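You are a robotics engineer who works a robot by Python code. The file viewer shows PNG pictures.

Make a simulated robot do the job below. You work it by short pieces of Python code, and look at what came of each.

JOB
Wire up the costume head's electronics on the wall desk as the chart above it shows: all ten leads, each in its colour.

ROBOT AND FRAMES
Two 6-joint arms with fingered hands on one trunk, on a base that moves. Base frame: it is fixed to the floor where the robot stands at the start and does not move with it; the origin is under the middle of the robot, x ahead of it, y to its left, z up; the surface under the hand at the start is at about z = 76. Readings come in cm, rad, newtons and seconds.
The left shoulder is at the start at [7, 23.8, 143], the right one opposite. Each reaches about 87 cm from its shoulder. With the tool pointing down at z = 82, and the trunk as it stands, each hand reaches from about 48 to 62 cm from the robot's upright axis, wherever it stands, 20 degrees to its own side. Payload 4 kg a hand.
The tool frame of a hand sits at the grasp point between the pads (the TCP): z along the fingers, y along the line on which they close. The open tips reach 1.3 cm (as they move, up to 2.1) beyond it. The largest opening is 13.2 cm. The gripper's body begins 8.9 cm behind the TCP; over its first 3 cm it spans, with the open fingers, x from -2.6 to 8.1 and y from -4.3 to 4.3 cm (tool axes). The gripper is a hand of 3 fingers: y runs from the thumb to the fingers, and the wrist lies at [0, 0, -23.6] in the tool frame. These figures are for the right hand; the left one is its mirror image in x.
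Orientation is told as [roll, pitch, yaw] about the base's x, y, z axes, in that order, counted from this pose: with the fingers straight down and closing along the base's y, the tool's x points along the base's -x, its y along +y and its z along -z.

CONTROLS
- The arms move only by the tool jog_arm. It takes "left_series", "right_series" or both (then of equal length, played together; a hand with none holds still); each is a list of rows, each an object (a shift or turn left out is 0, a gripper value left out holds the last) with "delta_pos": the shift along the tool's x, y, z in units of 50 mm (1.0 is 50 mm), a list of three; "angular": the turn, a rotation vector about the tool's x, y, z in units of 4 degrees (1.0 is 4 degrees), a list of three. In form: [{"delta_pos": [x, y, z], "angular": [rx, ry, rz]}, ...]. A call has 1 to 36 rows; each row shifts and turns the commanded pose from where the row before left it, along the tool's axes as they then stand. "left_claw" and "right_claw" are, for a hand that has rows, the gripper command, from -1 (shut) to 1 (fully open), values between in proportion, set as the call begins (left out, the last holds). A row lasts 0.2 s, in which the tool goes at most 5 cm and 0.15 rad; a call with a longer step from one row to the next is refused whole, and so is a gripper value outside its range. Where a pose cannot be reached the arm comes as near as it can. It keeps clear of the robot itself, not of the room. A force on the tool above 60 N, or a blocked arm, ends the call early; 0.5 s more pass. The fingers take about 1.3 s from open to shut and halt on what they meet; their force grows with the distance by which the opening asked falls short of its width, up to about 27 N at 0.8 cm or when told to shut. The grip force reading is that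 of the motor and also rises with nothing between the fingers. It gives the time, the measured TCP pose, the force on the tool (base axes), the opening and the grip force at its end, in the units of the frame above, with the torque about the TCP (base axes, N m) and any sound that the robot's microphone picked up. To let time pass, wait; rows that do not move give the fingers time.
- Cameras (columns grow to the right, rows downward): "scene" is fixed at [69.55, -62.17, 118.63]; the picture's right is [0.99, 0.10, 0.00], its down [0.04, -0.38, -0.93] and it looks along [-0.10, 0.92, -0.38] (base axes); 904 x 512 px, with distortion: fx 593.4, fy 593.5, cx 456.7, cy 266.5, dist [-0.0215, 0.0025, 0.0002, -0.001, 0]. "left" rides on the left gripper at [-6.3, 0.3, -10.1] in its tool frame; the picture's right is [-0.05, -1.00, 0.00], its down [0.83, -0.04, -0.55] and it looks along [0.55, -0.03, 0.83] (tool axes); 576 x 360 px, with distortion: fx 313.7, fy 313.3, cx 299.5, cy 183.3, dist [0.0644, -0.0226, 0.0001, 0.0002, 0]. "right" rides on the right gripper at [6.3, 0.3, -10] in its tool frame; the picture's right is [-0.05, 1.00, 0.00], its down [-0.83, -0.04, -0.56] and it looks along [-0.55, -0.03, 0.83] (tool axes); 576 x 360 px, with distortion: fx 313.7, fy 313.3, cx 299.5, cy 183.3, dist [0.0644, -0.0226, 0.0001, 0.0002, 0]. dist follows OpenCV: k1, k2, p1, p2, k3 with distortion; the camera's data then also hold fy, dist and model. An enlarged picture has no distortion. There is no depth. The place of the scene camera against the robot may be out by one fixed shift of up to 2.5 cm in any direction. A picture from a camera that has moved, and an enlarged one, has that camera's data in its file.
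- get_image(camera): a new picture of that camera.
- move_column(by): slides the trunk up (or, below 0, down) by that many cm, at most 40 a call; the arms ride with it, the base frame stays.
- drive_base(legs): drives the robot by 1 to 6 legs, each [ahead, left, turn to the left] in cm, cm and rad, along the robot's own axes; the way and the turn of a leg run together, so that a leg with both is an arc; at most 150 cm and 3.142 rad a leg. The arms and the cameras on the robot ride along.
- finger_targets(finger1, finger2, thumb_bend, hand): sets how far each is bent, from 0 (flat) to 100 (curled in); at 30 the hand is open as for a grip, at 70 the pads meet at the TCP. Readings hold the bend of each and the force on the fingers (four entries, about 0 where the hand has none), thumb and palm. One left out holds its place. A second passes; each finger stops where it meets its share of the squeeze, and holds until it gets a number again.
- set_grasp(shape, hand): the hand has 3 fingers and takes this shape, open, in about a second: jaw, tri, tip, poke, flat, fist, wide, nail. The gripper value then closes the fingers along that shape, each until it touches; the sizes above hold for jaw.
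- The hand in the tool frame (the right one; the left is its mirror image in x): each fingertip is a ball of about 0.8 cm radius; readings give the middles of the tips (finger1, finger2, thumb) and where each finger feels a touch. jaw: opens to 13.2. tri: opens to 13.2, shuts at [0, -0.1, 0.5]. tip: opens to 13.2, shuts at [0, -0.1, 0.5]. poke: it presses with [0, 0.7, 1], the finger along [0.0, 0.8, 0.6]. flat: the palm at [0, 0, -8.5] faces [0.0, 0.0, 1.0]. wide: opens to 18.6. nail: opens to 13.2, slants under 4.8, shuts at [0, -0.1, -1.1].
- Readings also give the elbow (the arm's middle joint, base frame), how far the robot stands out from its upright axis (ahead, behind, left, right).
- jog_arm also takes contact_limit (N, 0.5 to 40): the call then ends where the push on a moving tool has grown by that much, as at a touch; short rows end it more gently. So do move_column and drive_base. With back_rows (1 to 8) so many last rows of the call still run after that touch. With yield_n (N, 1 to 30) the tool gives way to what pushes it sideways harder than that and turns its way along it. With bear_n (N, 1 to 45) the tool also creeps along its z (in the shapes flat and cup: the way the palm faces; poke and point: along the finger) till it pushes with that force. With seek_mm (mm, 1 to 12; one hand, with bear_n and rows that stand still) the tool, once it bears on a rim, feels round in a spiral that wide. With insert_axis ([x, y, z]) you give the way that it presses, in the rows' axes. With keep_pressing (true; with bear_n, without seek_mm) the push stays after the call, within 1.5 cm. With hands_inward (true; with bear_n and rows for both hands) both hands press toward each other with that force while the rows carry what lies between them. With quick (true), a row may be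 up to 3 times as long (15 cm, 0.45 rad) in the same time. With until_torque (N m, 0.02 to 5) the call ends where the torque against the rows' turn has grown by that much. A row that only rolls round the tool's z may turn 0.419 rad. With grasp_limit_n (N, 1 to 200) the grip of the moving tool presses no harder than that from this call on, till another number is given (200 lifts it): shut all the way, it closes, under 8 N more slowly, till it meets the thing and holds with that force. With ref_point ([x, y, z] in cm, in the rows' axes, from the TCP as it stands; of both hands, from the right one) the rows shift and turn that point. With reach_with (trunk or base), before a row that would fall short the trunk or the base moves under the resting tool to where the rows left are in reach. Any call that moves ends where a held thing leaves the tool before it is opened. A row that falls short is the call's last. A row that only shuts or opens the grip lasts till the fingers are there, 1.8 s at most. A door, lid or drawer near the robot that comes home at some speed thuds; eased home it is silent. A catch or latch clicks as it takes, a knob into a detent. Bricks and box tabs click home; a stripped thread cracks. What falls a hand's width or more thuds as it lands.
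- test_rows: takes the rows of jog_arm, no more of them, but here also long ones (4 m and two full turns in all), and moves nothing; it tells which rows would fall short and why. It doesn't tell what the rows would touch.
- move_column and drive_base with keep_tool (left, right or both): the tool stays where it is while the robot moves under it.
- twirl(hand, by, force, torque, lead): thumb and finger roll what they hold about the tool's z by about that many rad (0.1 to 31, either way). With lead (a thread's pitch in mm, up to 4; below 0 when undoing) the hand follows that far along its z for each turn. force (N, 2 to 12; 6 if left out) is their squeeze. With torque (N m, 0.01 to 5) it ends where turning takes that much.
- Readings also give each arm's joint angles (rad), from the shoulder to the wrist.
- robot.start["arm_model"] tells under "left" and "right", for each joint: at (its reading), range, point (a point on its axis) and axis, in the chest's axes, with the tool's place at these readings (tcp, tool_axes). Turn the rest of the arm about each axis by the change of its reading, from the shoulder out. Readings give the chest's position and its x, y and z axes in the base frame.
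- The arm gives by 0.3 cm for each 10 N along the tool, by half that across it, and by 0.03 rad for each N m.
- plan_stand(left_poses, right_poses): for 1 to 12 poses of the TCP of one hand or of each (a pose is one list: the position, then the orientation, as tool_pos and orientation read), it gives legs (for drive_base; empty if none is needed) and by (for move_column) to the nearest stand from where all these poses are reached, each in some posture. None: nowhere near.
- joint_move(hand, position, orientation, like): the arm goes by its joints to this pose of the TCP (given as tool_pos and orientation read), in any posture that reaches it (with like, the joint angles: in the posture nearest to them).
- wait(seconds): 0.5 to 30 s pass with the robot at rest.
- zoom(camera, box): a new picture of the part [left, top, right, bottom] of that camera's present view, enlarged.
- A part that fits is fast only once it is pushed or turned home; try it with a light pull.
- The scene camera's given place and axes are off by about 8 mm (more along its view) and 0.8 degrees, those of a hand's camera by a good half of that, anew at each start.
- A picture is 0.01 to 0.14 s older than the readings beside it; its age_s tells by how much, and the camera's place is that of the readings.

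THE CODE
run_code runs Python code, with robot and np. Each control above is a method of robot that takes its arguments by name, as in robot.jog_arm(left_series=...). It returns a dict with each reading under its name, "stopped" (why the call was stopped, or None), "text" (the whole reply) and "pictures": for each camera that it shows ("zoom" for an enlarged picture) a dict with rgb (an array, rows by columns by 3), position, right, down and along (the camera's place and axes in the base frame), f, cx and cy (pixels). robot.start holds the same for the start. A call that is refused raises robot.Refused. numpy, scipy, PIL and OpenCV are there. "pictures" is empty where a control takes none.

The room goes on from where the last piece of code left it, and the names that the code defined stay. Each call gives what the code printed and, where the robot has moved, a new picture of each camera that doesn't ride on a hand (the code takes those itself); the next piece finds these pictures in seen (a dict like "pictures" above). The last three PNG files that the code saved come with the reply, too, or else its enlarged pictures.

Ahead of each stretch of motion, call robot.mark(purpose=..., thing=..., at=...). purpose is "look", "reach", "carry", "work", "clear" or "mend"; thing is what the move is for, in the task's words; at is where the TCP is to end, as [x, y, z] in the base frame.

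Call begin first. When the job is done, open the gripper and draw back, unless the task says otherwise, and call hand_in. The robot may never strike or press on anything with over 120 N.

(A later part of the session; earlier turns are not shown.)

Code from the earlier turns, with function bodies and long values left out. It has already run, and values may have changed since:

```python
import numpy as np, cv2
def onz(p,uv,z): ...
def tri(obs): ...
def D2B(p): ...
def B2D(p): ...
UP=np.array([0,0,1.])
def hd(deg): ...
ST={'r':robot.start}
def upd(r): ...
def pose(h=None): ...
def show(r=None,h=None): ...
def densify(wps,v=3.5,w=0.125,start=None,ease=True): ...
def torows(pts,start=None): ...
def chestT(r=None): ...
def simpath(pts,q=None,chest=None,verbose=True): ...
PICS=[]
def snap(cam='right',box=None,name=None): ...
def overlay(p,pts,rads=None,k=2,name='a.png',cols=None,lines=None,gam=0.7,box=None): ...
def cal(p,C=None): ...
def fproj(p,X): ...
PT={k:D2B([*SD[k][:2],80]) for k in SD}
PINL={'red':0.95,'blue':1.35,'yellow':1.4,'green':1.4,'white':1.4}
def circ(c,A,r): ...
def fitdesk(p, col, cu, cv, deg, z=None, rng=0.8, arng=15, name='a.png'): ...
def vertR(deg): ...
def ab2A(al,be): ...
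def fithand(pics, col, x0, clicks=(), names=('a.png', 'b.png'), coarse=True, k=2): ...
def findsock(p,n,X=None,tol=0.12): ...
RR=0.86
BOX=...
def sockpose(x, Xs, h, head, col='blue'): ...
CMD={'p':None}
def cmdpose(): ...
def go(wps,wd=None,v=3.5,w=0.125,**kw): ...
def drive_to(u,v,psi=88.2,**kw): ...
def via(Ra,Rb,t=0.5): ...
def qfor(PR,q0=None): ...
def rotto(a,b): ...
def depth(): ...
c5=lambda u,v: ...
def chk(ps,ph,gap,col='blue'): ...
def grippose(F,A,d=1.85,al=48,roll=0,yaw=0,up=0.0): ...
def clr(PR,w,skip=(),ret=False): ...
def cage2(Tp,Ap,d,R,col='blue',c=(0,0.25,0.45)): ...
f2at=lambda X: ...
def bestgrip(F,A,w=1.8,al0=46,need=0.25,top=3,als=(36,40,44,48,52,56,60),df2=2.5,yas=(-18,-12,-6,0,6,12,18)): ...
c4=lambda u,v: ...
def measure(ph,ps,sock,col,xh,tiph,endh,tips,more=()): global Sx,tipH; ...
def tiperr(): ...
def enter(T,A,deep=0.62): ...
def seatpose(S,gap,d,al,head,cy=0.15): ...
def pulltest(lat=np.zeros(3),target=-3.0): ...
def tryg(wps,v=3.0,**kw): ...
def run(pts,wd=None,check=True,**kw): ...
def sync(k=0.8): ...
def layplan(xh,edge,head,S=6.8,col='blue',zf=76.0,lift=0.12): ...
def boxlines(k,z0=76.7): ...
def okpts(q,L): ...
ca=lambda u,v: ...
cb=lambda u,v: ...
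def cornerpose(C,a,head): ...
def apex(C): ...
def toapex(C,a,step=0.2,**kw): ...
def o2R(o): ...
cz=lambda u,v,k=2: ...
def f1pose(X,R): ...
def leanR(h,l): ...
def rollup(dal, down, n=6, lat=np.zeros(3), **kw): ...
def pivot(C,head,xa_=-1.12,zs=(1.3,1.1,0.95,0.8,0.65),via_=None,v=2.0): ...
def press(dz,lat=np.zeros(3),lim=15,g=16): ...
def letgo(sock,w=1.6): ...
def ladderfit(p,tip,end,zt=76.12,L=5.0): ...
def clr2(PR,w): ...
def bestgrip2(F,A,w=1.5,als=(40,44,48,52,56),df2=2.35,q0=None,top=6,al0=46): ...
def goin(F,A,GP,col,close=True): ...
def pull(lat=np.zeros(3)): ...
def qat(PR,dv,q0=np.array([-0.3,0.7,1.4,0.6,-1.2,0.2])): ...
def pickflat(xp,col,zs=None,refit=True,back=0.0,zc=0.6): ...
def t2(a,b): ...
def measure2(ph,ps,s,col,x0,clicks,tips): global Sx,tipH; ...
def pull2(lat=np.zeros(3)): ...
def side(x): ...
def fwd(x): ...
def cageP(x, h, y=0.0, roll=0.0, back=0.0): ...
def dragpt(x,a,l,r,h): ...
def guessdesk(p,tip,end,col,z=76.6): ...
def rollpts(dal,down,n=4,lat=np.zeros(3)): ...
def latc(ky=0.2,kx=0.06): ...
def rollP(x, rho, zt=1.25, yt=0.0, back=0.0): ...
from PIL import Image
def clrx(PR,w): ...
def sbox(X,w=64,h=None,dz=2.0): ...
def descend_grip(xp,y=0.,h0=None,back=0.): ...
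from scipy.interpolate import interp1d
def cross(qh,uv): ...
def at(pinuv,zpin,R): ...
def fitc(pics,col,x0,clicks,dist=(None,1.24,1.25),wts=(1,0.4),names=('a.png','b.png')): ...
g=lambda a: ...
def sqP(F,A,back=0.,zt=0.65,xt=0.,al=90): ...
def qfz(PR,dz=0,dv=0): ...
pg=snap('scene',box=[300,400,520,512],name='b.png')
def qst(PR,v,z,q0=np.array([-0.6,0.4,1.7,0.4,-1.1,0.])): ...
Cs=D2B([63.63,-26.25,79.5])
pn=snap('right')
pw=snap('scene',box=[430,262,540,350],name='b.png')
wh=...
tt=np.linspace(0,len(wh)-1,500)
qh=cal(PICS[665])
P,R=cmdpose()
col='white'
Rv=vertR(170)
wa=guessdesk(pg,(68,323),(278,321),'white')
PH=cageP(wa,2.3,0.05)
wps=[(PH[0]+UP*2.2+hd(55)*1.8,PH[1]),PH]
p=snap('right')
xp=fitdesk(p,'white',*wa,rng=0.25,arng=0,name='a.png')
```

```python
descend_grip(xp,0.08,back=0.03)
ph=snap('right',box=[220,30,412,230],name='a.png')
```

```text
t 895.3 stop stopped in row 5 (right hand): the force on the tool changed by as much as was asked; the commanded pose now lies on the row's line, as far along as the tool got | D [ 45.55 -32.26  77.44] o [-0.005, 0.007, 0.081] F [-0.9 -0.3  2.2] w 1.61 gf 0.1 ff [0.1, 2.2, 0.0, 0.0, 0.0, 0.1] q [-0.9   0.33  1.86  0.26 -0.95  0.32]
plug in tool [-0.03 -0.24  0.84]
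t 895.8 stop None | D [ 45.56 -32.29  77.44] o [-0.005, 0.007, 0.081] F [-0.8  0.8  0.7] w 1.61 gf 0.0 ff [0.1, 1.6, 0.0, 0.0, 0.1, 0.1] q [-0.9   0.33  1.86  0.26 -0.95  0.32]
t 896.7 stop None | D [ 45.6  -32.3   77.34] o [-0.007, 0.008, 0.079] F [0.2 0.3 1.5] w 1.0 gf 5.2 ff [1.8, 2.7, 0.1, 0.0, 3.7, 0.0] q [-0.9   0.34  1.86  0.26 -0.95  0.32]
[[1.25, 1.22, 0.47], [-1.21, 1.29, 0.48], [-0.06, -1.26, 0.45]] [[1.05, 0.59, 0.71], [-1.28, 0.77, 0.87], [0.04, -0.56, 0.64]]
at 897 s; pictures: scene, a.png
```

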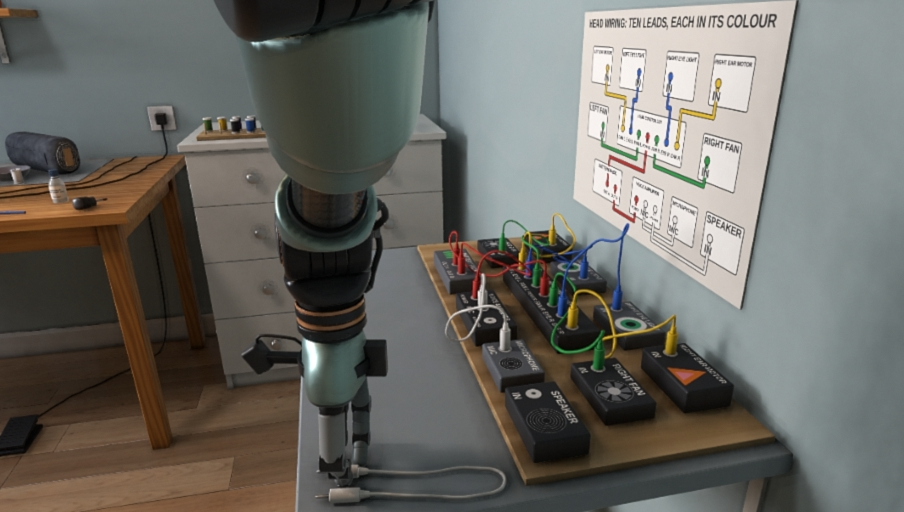

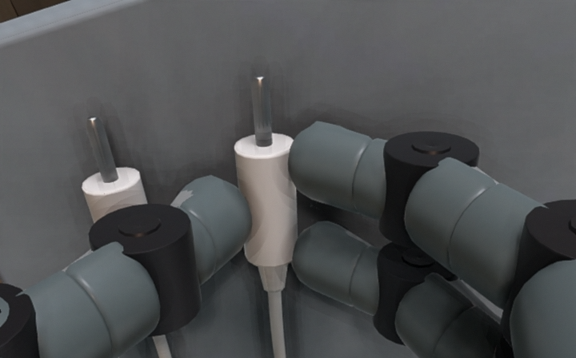

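```python
head=155
PRh=cornerpose(Cs,(-1.05,-0.2,1.7),head)
robot.mark(purpose='carry',thing='last white lead first plug',at=PRh[0].round(1).tolist())
P,R=cmdpose()
go([(P+UP*0.9,R),(P+UP*2.2+hd(70)*0.4,R)],v=1.0)
print(ST['r']['right_fingertips'],ST['r'].get('right_touch'))
tz=[t[2] for t in ST['r']['right_touch'][:2] if t is not None]
if min(ST['r']['right_finger forces'][:2])>0.4 and max(tz)<0.95:
    tryg([(D2B([50,-24.5,81.5]),vertR(160)),(D2B([57,-22.8,82.3]),vertR(155)),(PRh[0]+UP*0.9+hd(155)*1.8,PRh[1])],v=2.0)
print(ST['r']['right_fingertips'],ST['r'].get('right_touch'))
ph=snap('right');q=cal(ph);overlay(q,[],lines=boxlines('spk')+boxlines('mic')+[circ(PT['spk'],UP,RR)],name='a.png',k=2,gam=0.6)
```

```text
t 897.9 stop None | D [ 45.85 -31.93  79.65] o [-0.005, 0.006, 0.08] F [-0.4 -0.3  0. ] w 0.82 gf 5.4 ff [2.0, 2.0, 0.1, 0.0, 4.1, 0.0] q [-0.94  0.38  1.95  0.27 -1.    0.36]
   lag [ 0.11 -0.    0.11]
[[1.25, 1.22, 0.47], [-1.21, 1.29, 0.48], [-0.03, -1.19, 0.4]] [[1.06, 0.64, 0.76], [-1.1, 0.63, 0.69], [-0.02, -0.71, 0.52]]
sim n 12 err 0.00 marg [0.25 0.8  0.56 2.07 0.88 2.37] maxdq 0.08 min|q5| 0.85 qend [-0.84  0.94  1.76  0.79 -0.85  0.61]
min clr (np.float64(2.2547523339258904), ('f2_0', 'mic'))
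t 901.5 stop None | D [ 61.01 -24.93  82.11] o [0.002, -0.001, -0.122] F [-0.9  0.3  0.5] w 0.81 gf 5.3 ff [2.0, 1.9, 0.0, 0.0, 3.9, 0.0] q [-0.86  0.95  1.77  0.79 -0.83  0.62]
   lag [-0.12 -0.07  0.01]
[[1.25, 1.22, 0.47], [-1.21, 1.29, 0.48], [-0.03, -1.19, 0.4]] [[1.17, 0.59, 0.67], [-1.1, 0.64, 0.74], [-0.02, -0.54, 0.63]]
at 901 s; pictures: scene, a.png
```

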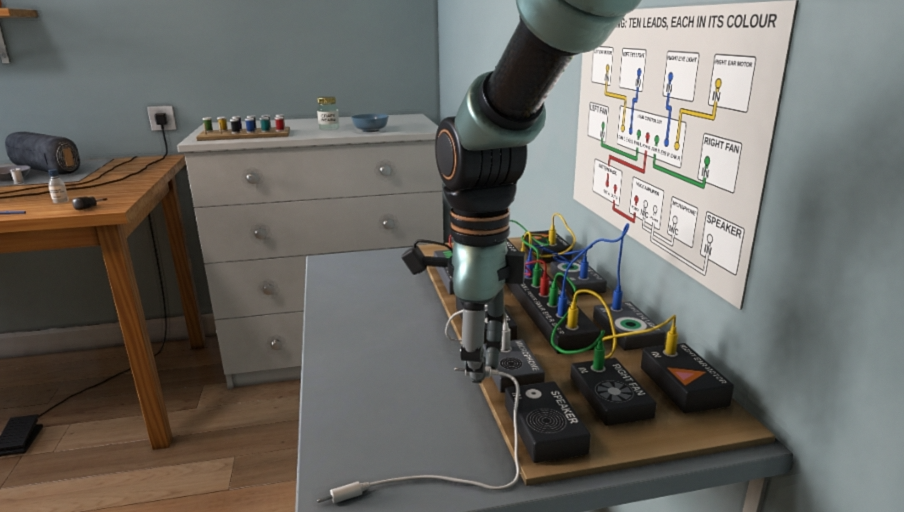

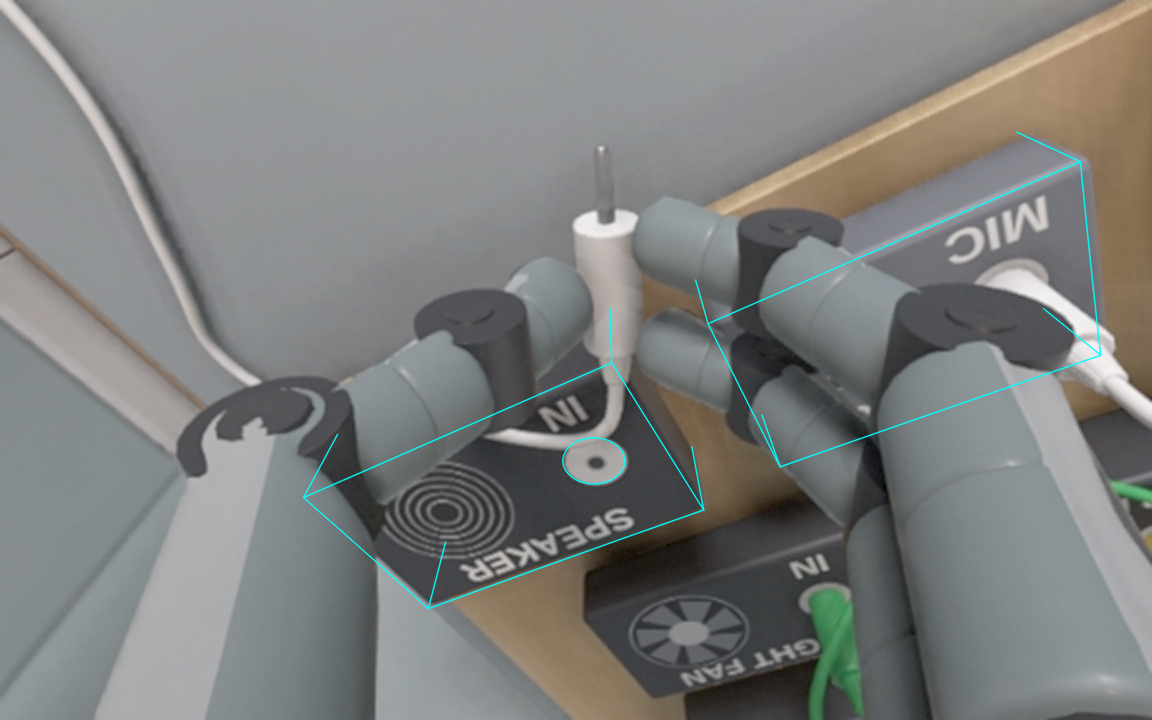

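```python
pivot(Cs,head,xa_=-1.05,zs=(1.25,1.05,0.86,0.7,0.58,0.5),via_=[(PRh[0]+UP*0.4+hd(155)*0.3,PRh[1])],v=1.0)
ph=snap('right',box=[220,30,412,230],name='a.png');ps=snap('scene',box=sbox(Cs,70,dz=0.3),name='b.png')
```

```text
sim n 4 err 0.01 marg [0.29 1.34 0.76 2.02 1.18 2.39] maxdq 0.02 min|q5| 0.81 qend [-0.84  0.94  1.7   0.84 -0.81  0.55]
min clr (np.float64(1.2421583141526675), ('f2_0', 'mic'))
t 902.7 stop None | D [ 62.78 -25.74  81.16] o [0.001, -0.001, -0.12] F [ 0.8  0.8 -0.4] w 0.83 gf 5.3 ff [2.2, 2.0, 0.0, 0.0, 4.5, 0.0] q [-0.86  0.95  1.7   0.84 -0.79  0.56]
   lag [ 0.02 -0.11 -0.04]
apex [-0.99 -0.11  1.66] [[1.25, 1.22, 0.47], [-1.17, 1.18, 0.48], [-0.03, -1.19, 0.4]]
t 904.5 stop None | D [ 62.66 -25.56  80.05] o [0.002, -0.001, -0.12] F [-1.9  0.7  1.3] w 0.78 gf 4.7 ff [0.0, 2.8, 0.1, 0.0, 3.4, 0.0] q [-0.81  0.89  1.66  0.82 -0.82  0.5 ]
   lag [-0.1   0.03  0.04]
apex [-1.17 -0.21  0.55] [[1.3, 0.74, 0.31], [-1.17, 1.18, 0.48], [-0.03, -1.04, 0.27]] [None, [-0.89, 0.55, 0.47], [-0.35, -0.41, 0.42]]
at 905 s; pictures: scene, a.png, b.png
```

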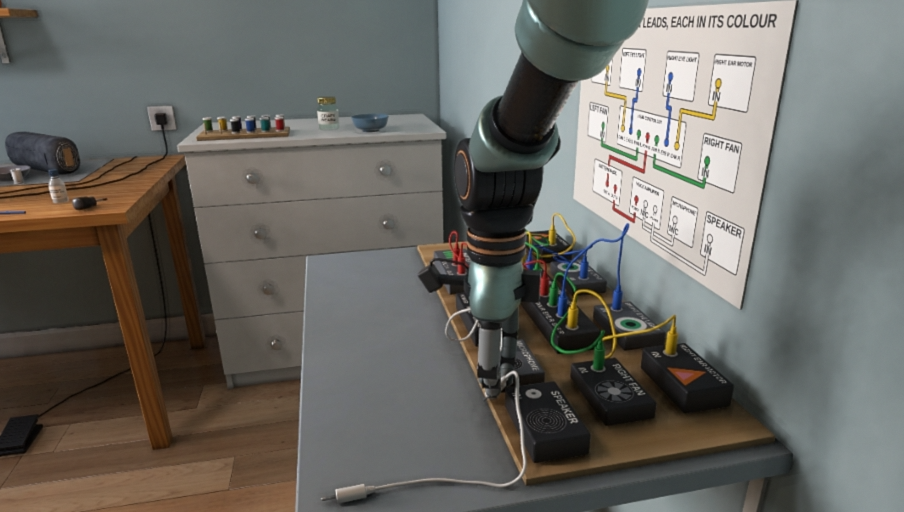

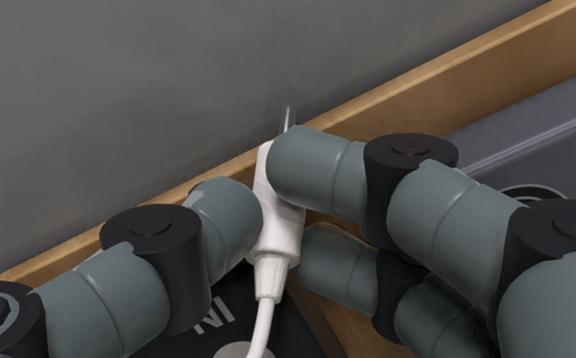

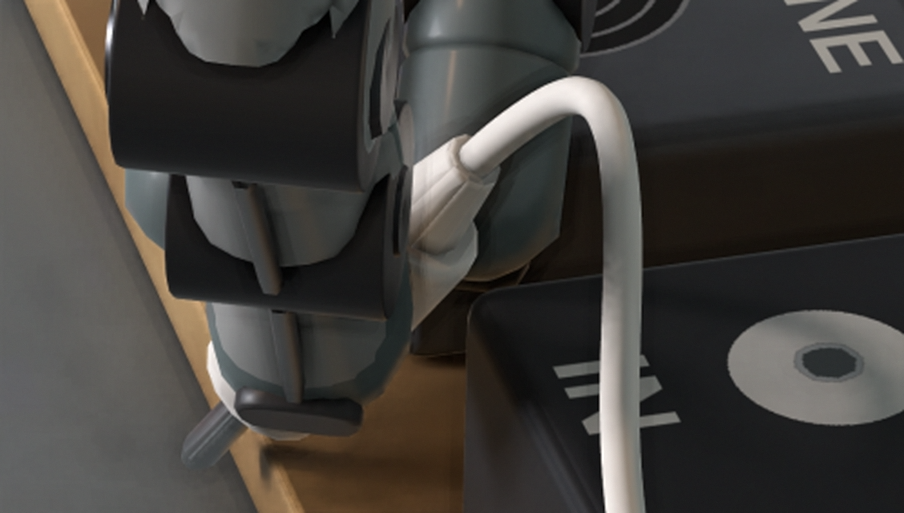

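```python
xh=fithand([ph,ps],col,np.array([-0.1,0.1,0.9,34,8.]),clicks=[(0,'tip',(289,106)),(1,'tip',(191,461)),(0,'end',(268,301)),(1,'end',(476,158))])
s='aSPK'
for head in (-115,-108,-100,-92):
    PR=sockpose(xh,PT[s],0.0,head,col);b=BOX.pop('amp');c=clr(PR,1.0,ret=True)
    x1=xh.copy();x1[3]=21;x1[4]*=0.66;PR2=sockpose(x1,PT[s],0.0,head,col);c2=clr(PR2,1.7,ret=True);BOX['amp']=b
    X=B2D(PR[1][:,0]);print(head,'toolx %.0f'%np.degrees(np.arctan2(X[1],X[0])),'clr %.2f %s %.2f'%(c[0],c[1],c2[0]),[np.round(qfor(p_)[1:],2).tolist() for p_ in (sockpose(xh,PT[s],6,head,col),sockpose(xh,PT[s]+hd(0)*3,2.3,head,col),sockpose(xh,PT[s],0.7,head,col),PR2)])
qs=cal(pw)
wh=np.array([(227,400),(235,360),(260,315),(300,290),(360,272),(420,262),(470,258),(520,268),(555,288),(570,330)])
for v in (-13,-15,-17.3):
    print(v,[(lambda o,d:(o+d*(v-o[1])/d[1]).round(1)[[0,2]].tolist())(B2D(qs['position']),B2D(onz(qs,tuple(c),70)[0]-qs['position'])) for c in wh])
```

```text
in hand [-0.11  0.2   1.04 33.3   8.97] score [np.float64(0.13), np.float64(-0.04)] click 0.137
   tip s 0.24 dist 1.66 [ 1.28  0.5  -0.93]
   tip s -0.89 dist 1.27 [-0.58  1.12  0.17]
   tip s -0.79 dist 1.23 [ 0.51 -1.11 -0.12]
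-115 toolx 84 clr 1.01 ('th_1', 'PaMIC') 1.72 [[0.0, 0.18], [2.76, 0.28], [2.26, 0.0], [0.0, 0.45]]
-108 toolx 91 clr 1.34 ('f1_0', 'PaMIC') 1.47 [[0.0, 0.16], [2.15, 0.33], [1.27, 0.09], [0.0, 0.44]]
-100 toolx 99 clr 1.06 ('f1_0', 'PaMIC') 1.20 [[0.0, 0.15], [0.89, 0.0], [0.11, 0.15], [0.0, 0.43]]
-92 toolx 107 clr 0.72 ('f1_0', 'PaMIC') 0.90 [[0.0, 0.13], [0.0, 0.31], [0.0, 0.39], [0.0, 0.42]]
-13 [[59.8, 80.2], [60.0, 81.2], [60.6, 82.3], [61.5, 82.8], [62.9, 83.0], [64.2, 83.1], [65.4, 83.1], [66.6, 82.7], [67.4, 82.1], [67.8, 81.0]]
-15 [[59.4, 81.3], [59.6, 82.3], [60.2, 83.3], [61.1, 83.8], [62.4, 84.0], [63.7, 84.1], [64.8, 84.1], [65.9, 83.7], [66.7, 83.1], [67.1, 82.1]]
-17.3 [[58.9, 82.6], [59.1, 83.5], [59.7, 84.5], [60.5, 84.9], [61.8, 85.2], [63.1, 85.3], [64.2, 85.2], [65.3, 84.9], [66.0, 84.3], [66.4, 83.3]]
at 905 s; pictures: a.png, b.png
```

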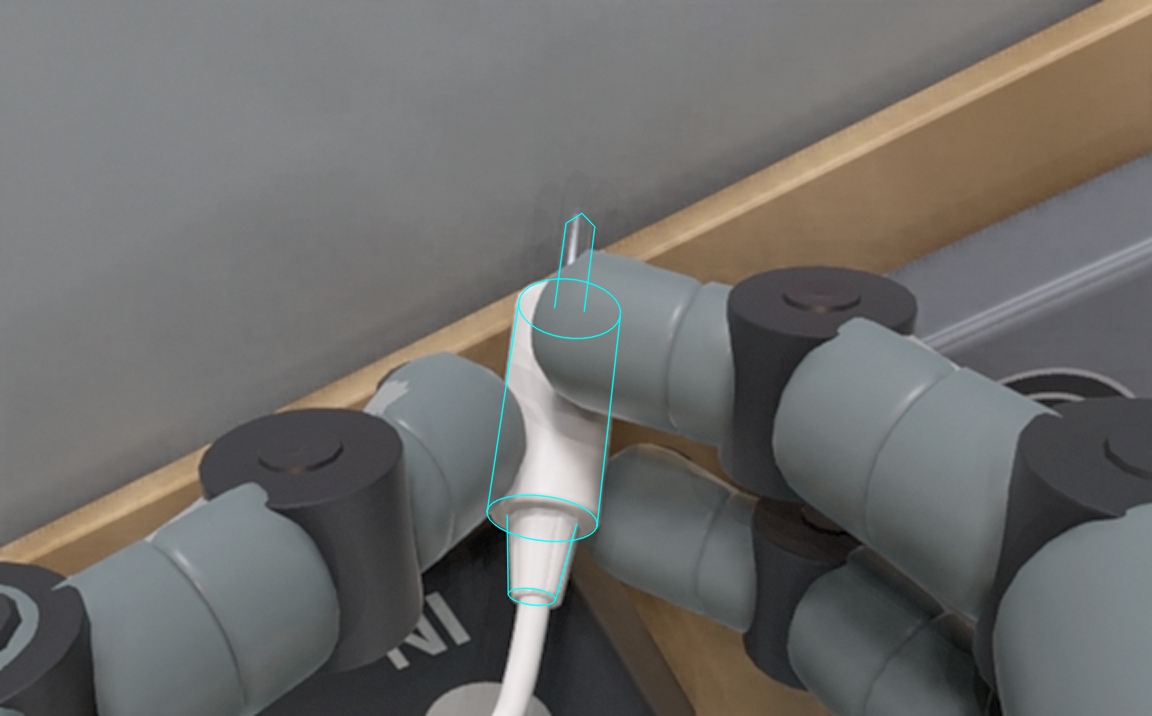

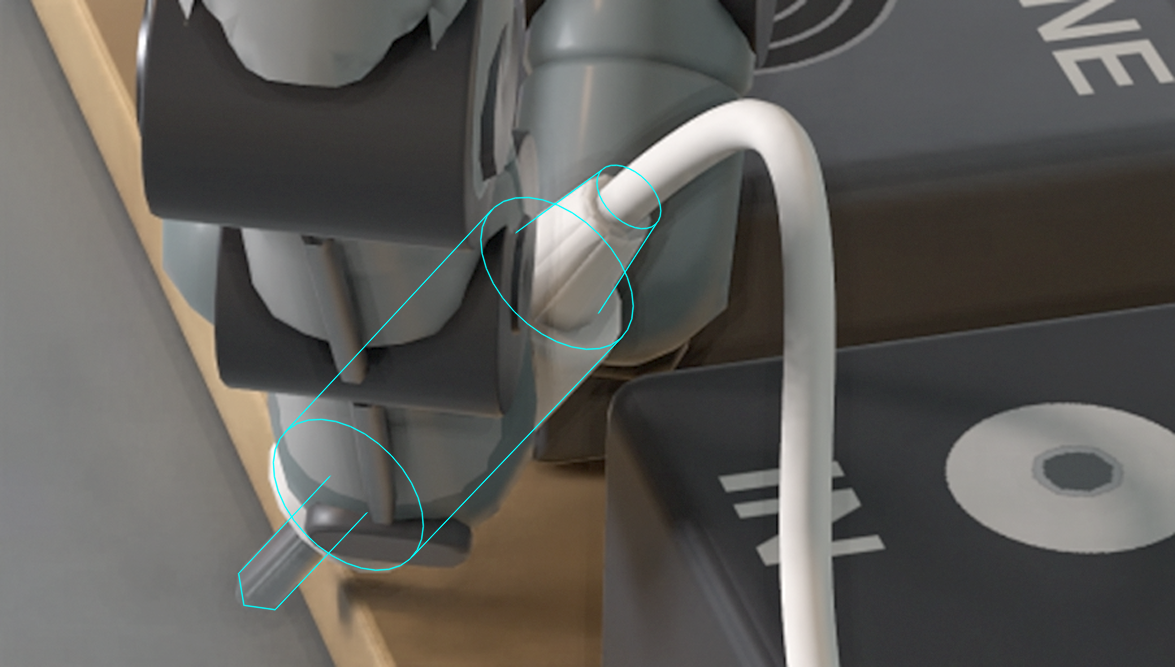

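```python
head=-95
PS=sockpose(xh,PT[s],2.35,head,col);print(B2D(PS[0]),[np.round(qfor(sockpose(xh,PT[s],h,head,col))[1:],2) for h in (2.35,0.7)])
x1=xh.copy();x1[3]=26;x1[4]=5;Rk=sockpose(x1,PT[s],2.35,head-3,col)[1]
P,R=cmdpose()
wps=[(P+UP*1.6+R[:,0]*0.4,R),(D2B([62.0,-23.5,85.0]),via(R,Rk,0.55)),at((64.3,-20.0),86.0,via(R,Rk,0.95)),at((68.3,-14),85.6,Rk),at((69.6,-10.8),82.3,Rk),at((69.3,-10.25),80.7,Rk),at((68.0,-10.15),80.6,Rk)]
pts=densify(wps,1.8,0.125,start=cmdpose());q,e,mm,dq=simpath(pts)
print([(round(c[0],1),c[1]) for c in [clr(p_,1.0,ret=True) for p_ in pts]])
print(robot.test_rows(right_series=torows(pts,cmdpose()))['text'][:200])
```

```text
[66.28301222 -9.47967926 84.02475494] [array([0.01, 0.3 ]), array([0.01, 0.36])]
sim n 20 err 0.00 marg [0.31 1.   0.75 1.91 0.21 1.58] maxdq 0.13 min|q5| 0.82 qend [ 0.25  0.6   0.87  0.49 -1.68  1.1 ]
[(np.float64(0.9), ('f2_0', 'spk')), (np.float64(1.6), ('f2nail', 'spk')), (np.float64(2.2), ('f2nail', 'spk')), (np.float64(2.8), ('f2nail', 'spk')), (np.float64(3.4), ('f2nail', 'spk')), (np.float64(3.6), ('f1_1', 'Pmic')), (np.float64(3.5), ('f1_0', 'Pmic')), (np.float64(3.8), ('f1_0', 'Pmic')), (np.float64(4.5), ('f1_0', 'Pmic')), (np.float64(4.8), ('f1_0', 'Pmic')), (np.float64(4.5), ('f1_0', 'Pmic')), (np.float64(4.3), ('f1nail', 'Pmic')), (np.float64(4.4), ('f1nail', 'Pmic')), (np.float64(5.0), ('thnail', 'Pmic')), (np.float64(5.4), ('thnail', 'Pmic')), (np.float64(5.5), ('f1_0', 'PEYER')), (np.float64(4.3), ('f1_0', 'PFANR')), (np.float64(3.2), ('th_0', 'PaMIC')), (np.float64(2.4), ('th_0', 'PaMIC')), (np.float64(2.4), ('f1_0', 'PaMIC'))]
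every row is in reach
right fingertips at the last pose, as now bent (base frame): [[68.0, 12.6, 83.3], [69.1, 10.6, 84.3], [66.6, 10.9, 84.0]]
at 905 s; pictures: scene
```

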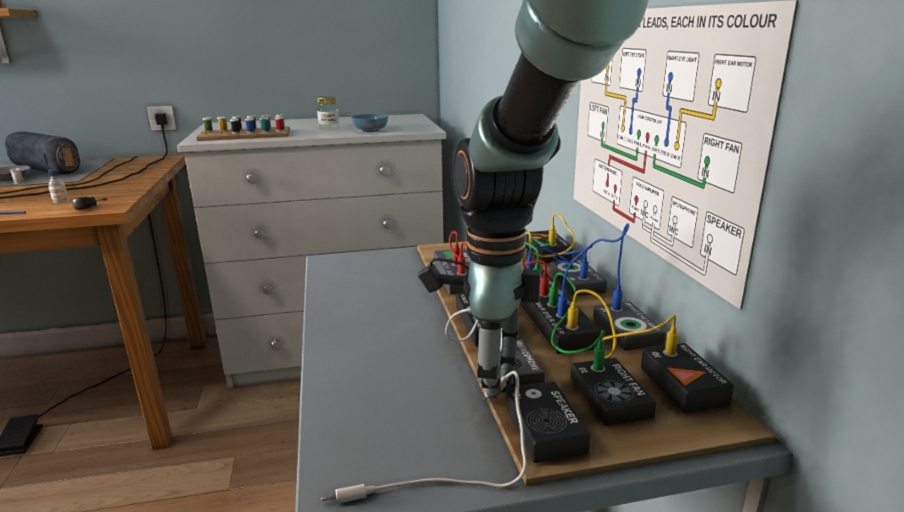

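```python
robot.mark(purpose='carry',thing='last white lead first plug to amplifier SPEAKER',at=PS[0].round(1).tolist())
tryg(wps,v=1.8)
print(ST['r']['right_fingertips'],ST['r'].get('right_touch'))
ph=snap('right');Image.fromarray(ph['rgb']).resize((1152,720)).save('a.png');ps=snap('scene',box=[420,250,580,350],name='b.png')
```

```text
sim n 20 err 0.00 marg [0.31 1.   0.75 1.91 0.21 1.58] maxdq 0.13 min|q5| 0.82 qend [ 0.25  0.6   0.87  0.49 -1.68  1.1 ]
min clr (np.float64(2.4137424466668156), ('f2nail', 'spk'))
t 909.3 stop None | D [ 67.74 -10.1   84.19] o [-0.09, -0.45, -1.18] F [ 0.4 -0.1 -0.5] w 0.27 gf 5.0 ff [0.3, 4.6, 0.0, 0.0, 4.5, 0.1] q [ 0.23  0.61  0.9   0.5  -1.68  1.12]
   lag [ 0.05 -0.14 -0.04]
[[1.2, 0.59, 0.36], [-1.17, 1.18, 0.48], [0.0, -1.0, 0.44]] [None, [-0.89, 0.74, 0.49], [-0.24, -0.4, 0.58]]
at 910 s; pictures: scene, a.png, b.png
```

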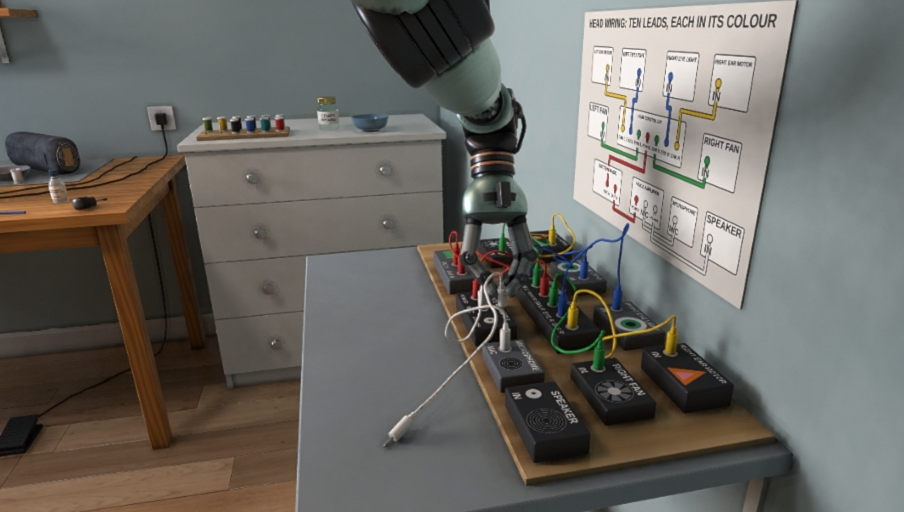

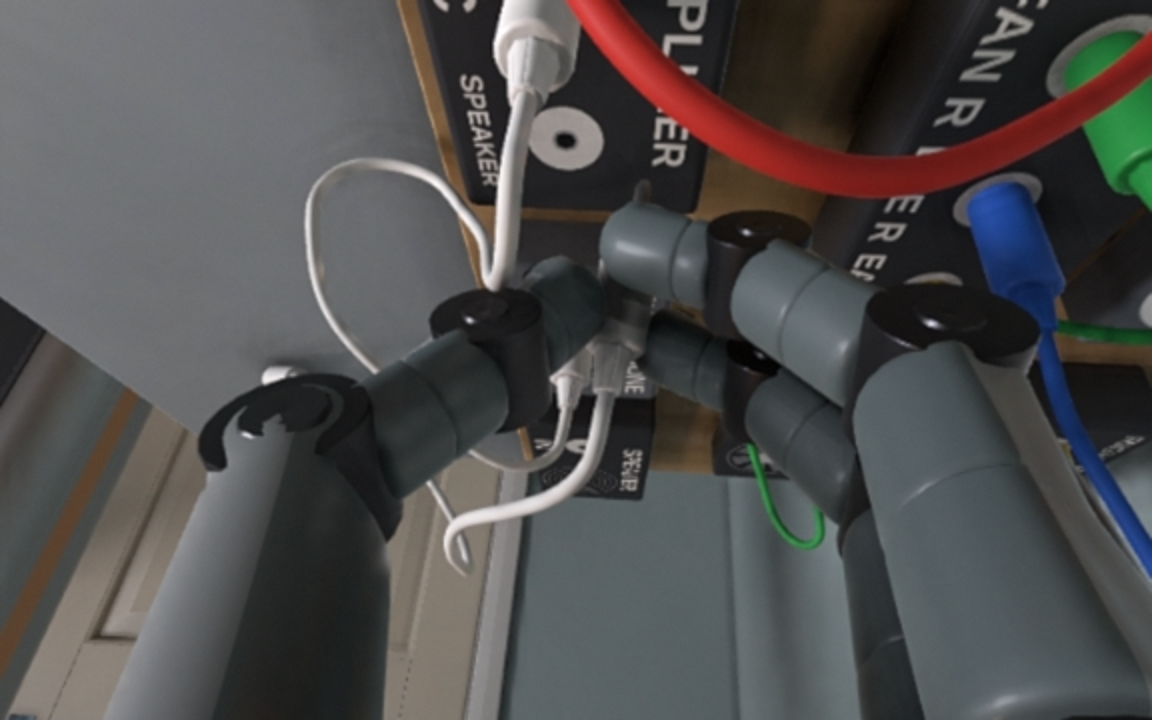

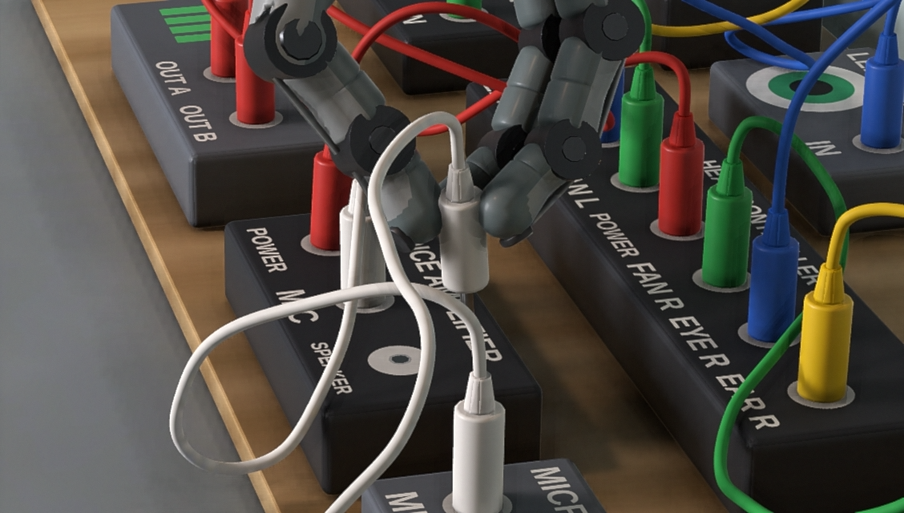

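```python
xh=fitc([ph,ps],col,xh,[(0,'tip',(321.5,92.5)),(0,'end',(302.5,194)),(1,'end',(459,170))],dist=(None,1.22,1.22),names=(None,None))
for head in (-95,-92,-89):
    PS=sockpose(xh,PT[s],2.35,head,col);e_=[np.round(qfor(sockpose(xh,PT[s],h,head,col))[1:],2) for h in (2.35,0.7)];b=BOX.pop('amp');c=clr(sockpose(xh,PT[s],0.5,head,col),1.0,ret=True);BOX['amp']=b;print(head,e_,c)
    if e_[1][0]<0.05 and e_[1][1]>0.25: break
P,R=cmdpose()
tryg([(0.5*(P+PS[0])-UP*0.05,via(R,PS[1],0.6)),PS],v=0.7,contact_limit=3)
print(ST['r']['right_fingertips'],ST['r'].get('right_touch'))
ph=snap('right',box=[220,30,412,230],name='a.png');sb=sbox(PT[s],90,dz=2.3);ps=snap('scene',box=sb,name='b.png')
```

```text
in hand [-0.19  0.26  1.25 31.   11.52] scene shift [0.02 0.1 ] res 0.026
   tip s 0.02 dist 1.68 [ 1.38  0.33 -0.91]
   tip s -0.96 dist 1.22 [-0.5   1.11  0.03]
   tip s -0.84 dist 1.26 [ 0.61 -1.09 -0.11]
-95 [array([0.  , 0.29]), array([0.  , 0.38])] (np.float64(0.47648736111701184), ('f1_0', 'PaMIC'))
sim n 4 err 0.00 marg [1.43 0.92 0.65 2.41 0.29 1.96] maxdq 0.11 min|q5| 1.69 qend [ 0.39  0.52  0.69  0.32 -1.72  0.85]
min clr (np.float64(1.101759721006328), ('f1_0', 'PaMIC'))
t 911.4 stop None | D [66.2  -9.27 84.22] o [-0.234, -0.526, -0.906] F [-0.9 -0.9 -0.2] w 0.2 gf 5.1 ff [0.2, 4.8, 0.0, 0.1, 4.6, 0.0] q [ 0.37  0.52  0.72  0.34 -1.74  0.86]
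   lag [-0.01  0.08  0.02]
[[1.2, 0.59, 0.36], [-1.17, 1.18, 0.48], [0.0, -0.86, 0.35]] [None, [-0.87, 0.6, 0.52], [-0.31, -0.42, 0.5]]
at 912 s; pictures: scene, a.png, b.png
```

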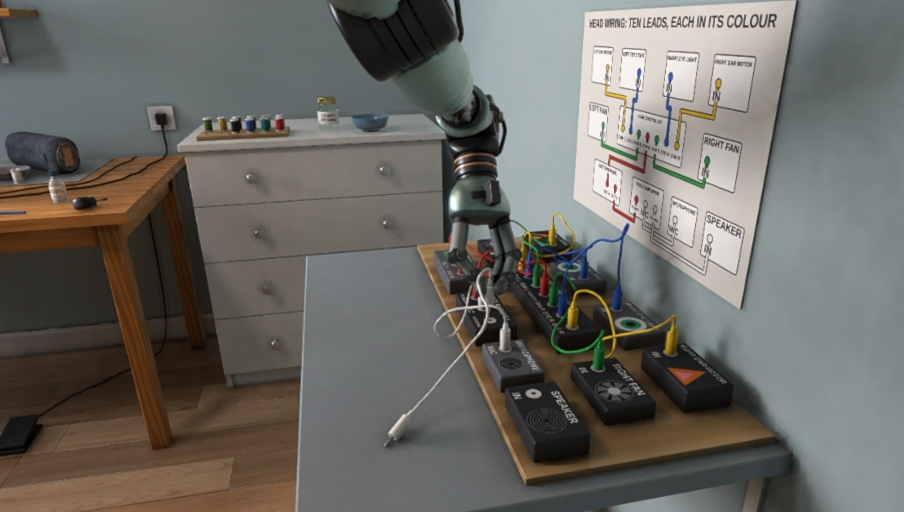

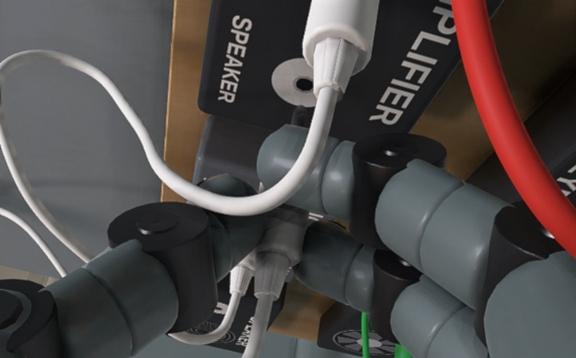

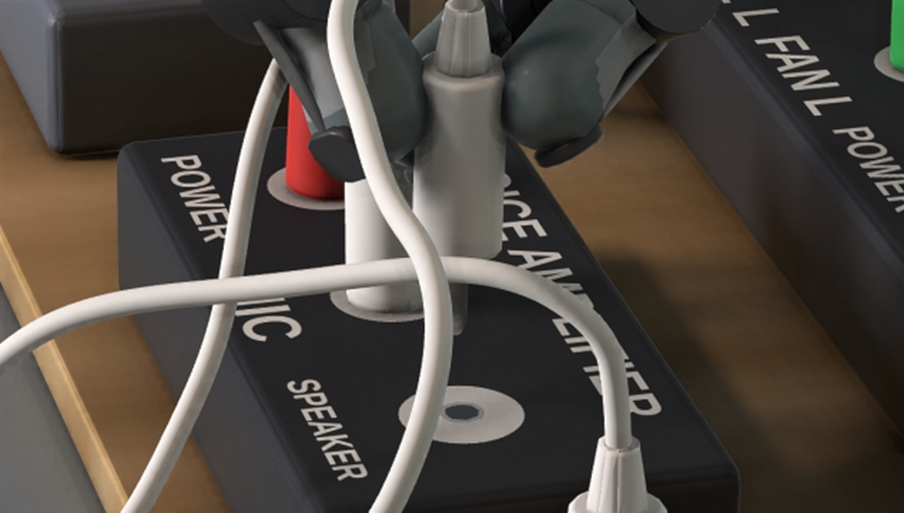

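```python
g2=lambda a:(255*(a/255.)**0.45).astype(np.uint8)
Image.fromarray(g2(ph['rgb'][40:170,230:380])).resize((900,780),Image.BICUBIC).save('a.png')
Image.fromarray(g2(ps['rgb'][250:460,360:570])).resize((840,840),Image.BICUBIC).save('b.png')
f1_=findsock(ph,s);f2_=findsock(ps,s);print(f1_ and (f1_[0],B2D(f1_[1])),f2_ and (f2_[0],B2D(f2_[1])),B2D(PT[s]),fproj(cal(ph),PT[s])[0],fproj(cal(ps),PT[s])[0])
```

```text
None (array([460.99292123, 413.98151077]), array([ 66.47080268, -10.13995279,  79.49071968])) [ 66.4470539  -10.12508662  79.49071968] [301.1698131   84.91927854] [459.01134982 413.69125291]
at 912 s; pictures: a.png, b.png
```

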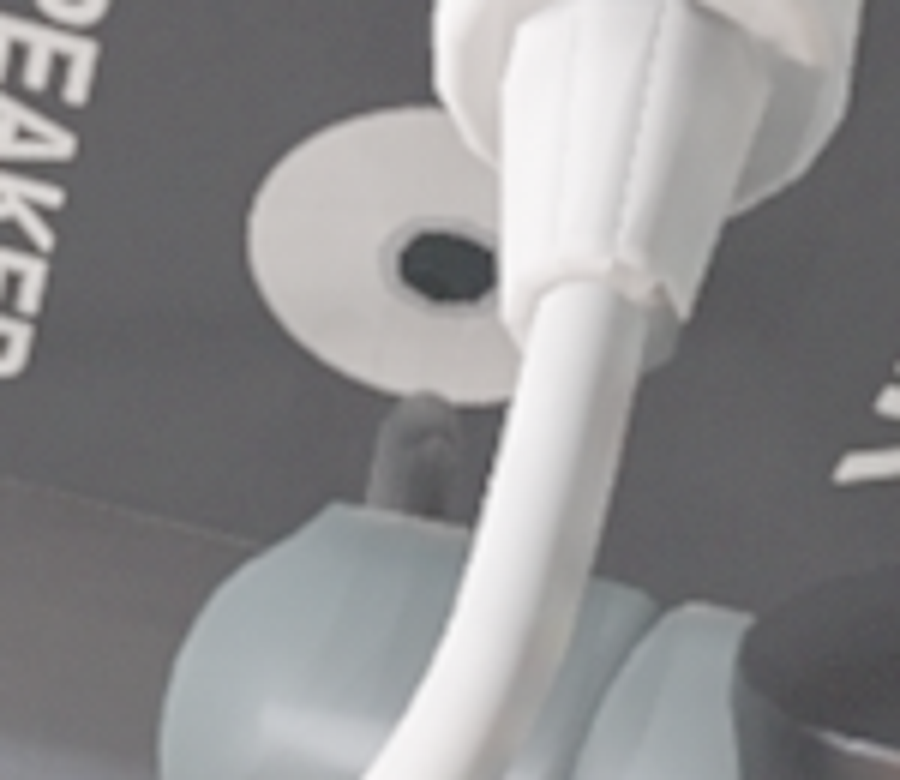

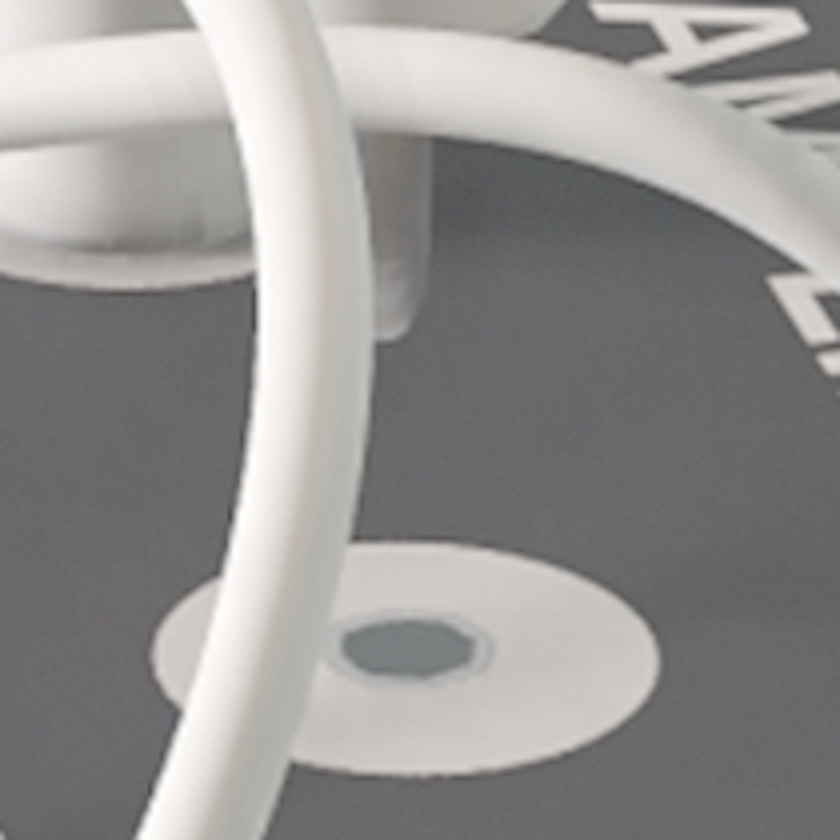

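```python
qh,qs=cal(ph),cal(ps)
T,e=tri([(qh,(300.8,107.5)),(qs,(454,333))]);Sx,e2=tri([(qh,(304.3,82.9)),(qs,tuple(f2_[0]))]);print(B2D(T-Sx).round(2),e,e2,B2D(Sx-PT[s]).round(2))
xh=fithand([ph,ps],col,xh,clicks=[(0,'tip',(300.8,107.5)),(1,'tip',(454,333)),(0,'end',(267,298)),(1,'end',(464,8))],coarse=False)
A=qh['tR']@ab2A(xh[3],xh[4]);print(B2D(A).round(3));tipH=pose()[1].T@(T-pose()[0])
```

```text
[-0.02  0.31  1.08] [0.009226949364235073, 0.009226949364251658] [0.0076671581172833, 0.007667158117302577] [ 0.06  0.06 -0.04]
in hand [-0.16  0.34  1.09 34.34 12.03] score [np.float64(-0.01), np.float64(0.05)] click 0.07
   tip s 0.21 dist 1.55 [ 1.24  0.21 -0.9 ]
   tip s -0.88 dist 1.16 [-0.53  1.03  0.1 ]
   tip s -0.76 dist 1.19 [ 0.58 -1.04 -0.13]
[-0.006  0.06  -0.998]
at 912 s; pictures: a.png, b.png
```

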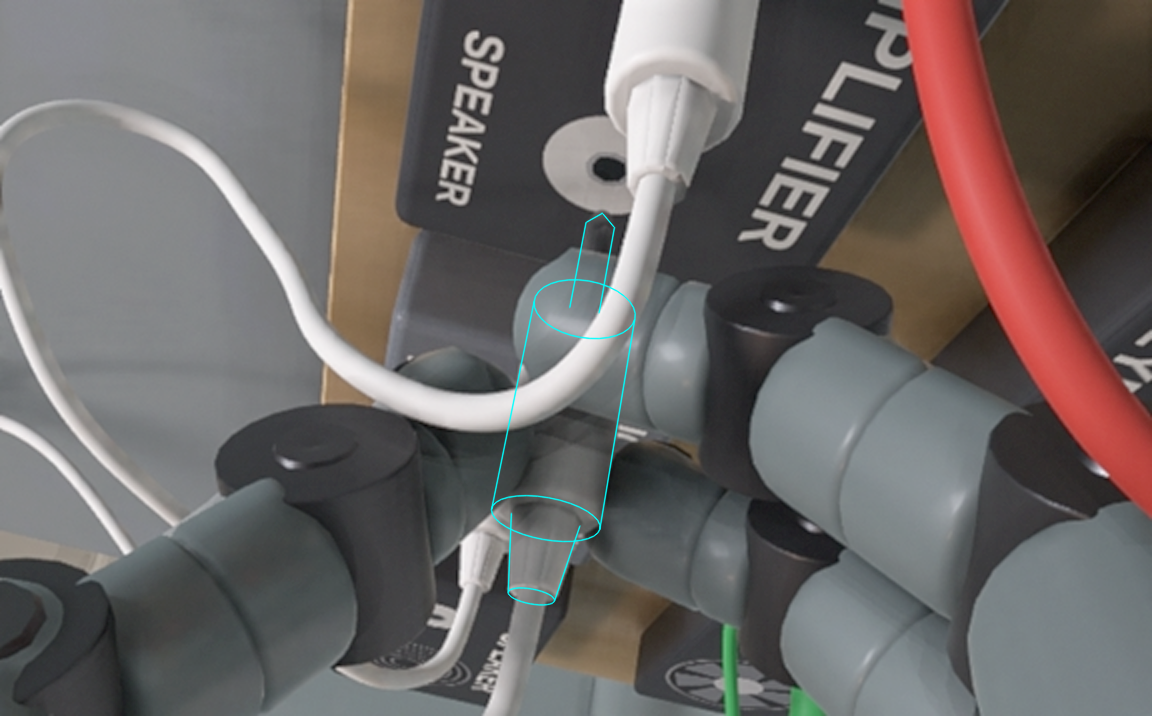

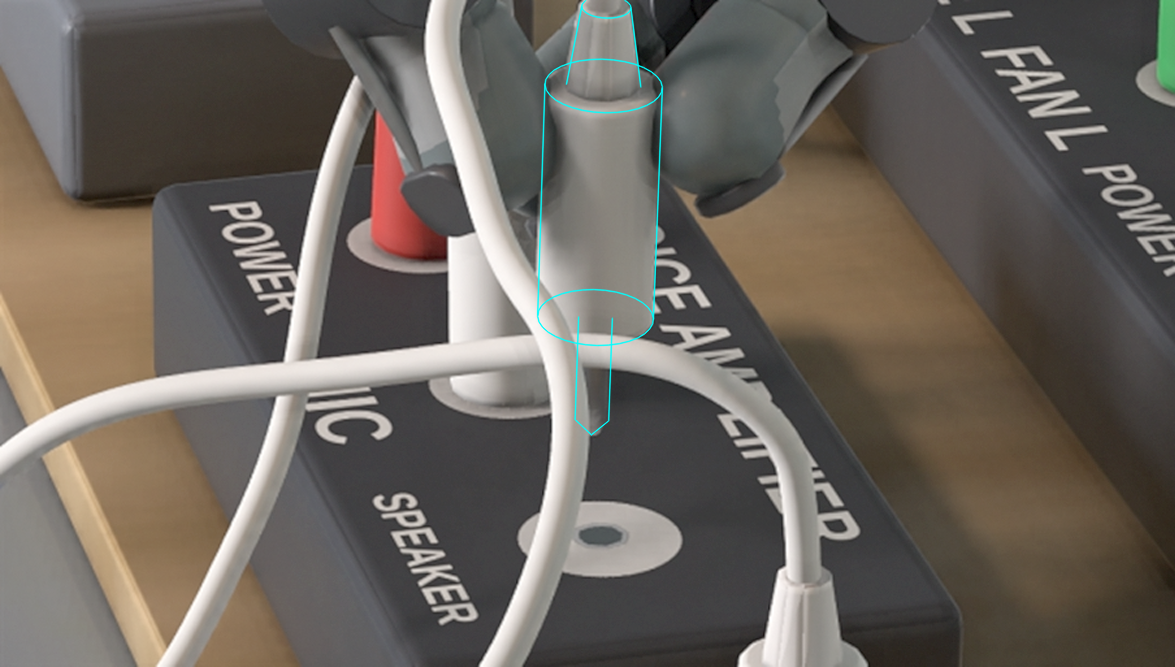

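```python
Ah=A*0.45-UP*0.55;Ah/=np.linalg.norm(Ah);Rr=rotto(Ah,-UP);P,R=pose();PE=(Sx-UP*0.62+Rr@(P-T),Rr@R);b=BOX.pop('amp');print(qfor(PE),clr(PE,0.6,ret=True));BOX['amp']=b
assert qfor(PE)[1]<0.05 and qfor(PE)[2]>0.2
robot.mark(purpose='work',thing='white plug into amplifier SPEAKER',at=(pose()[0]-UP*2.4).round(1).tolist())
d=enter(T,Ah)
ph=snap('right',box=[220,30,412,230]);ps=snap('scene',box=sb);chk(ps,ph,PINL[col]-d,col);print(ST['r']['right_fingertips'],ST['r'].get('right_touch'))
```

```text
(array([ 0.49966904,  0.48595356,  0.46489588,  0.2425644 , -1.6221043 ,
        0.81735606]), np.float64(0.00310336406196114), np.float64(0.385025703595854)) (np.float64(0.5083131170081948), ('f1_0', 'PaMIC'))
t 912.6 stop None | D [66.19 -9.56 83.57] o [-0.244, -0.557, -0.904] F [ 0.1 -1.   0. ] w 0.2 gf 5.0 ff [0.2, 4.7, 0.1, 0.1, 4.6, 0.0] q [ 0.42  0.51  0.62  0.29 -1.7   0.84]
   lag [-0.02 -0.04  0.05]
   tip rel socket [-0.02 -0.1   0.45]
t 914.3 stop None | D [66.05 -9.27 82.51] o [-0.241, -0.558, -0.904] F [1.  0.4 2.8] w 0.2 gf 5.3 ff [0.0, 5.1, 0.0, 0.0, 5.0, 0.0] q [ 0.5   0.49  0.47  0.25 -1.63  0.82]
   lag [-0.16  0.19  0.03]
   tip rel socket [-0.15  0.19 -0.61]
[[1.2, 0.59, 0.36], [-1.17, 1.18, 0.48], [0.0, -0.86, 0.35]] [None, [-0.92, 0.76, 0.5], [-0.34, -0.37, 0.49]]
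at 914 s; pictures: scene, z.png, a.png, b.png
```

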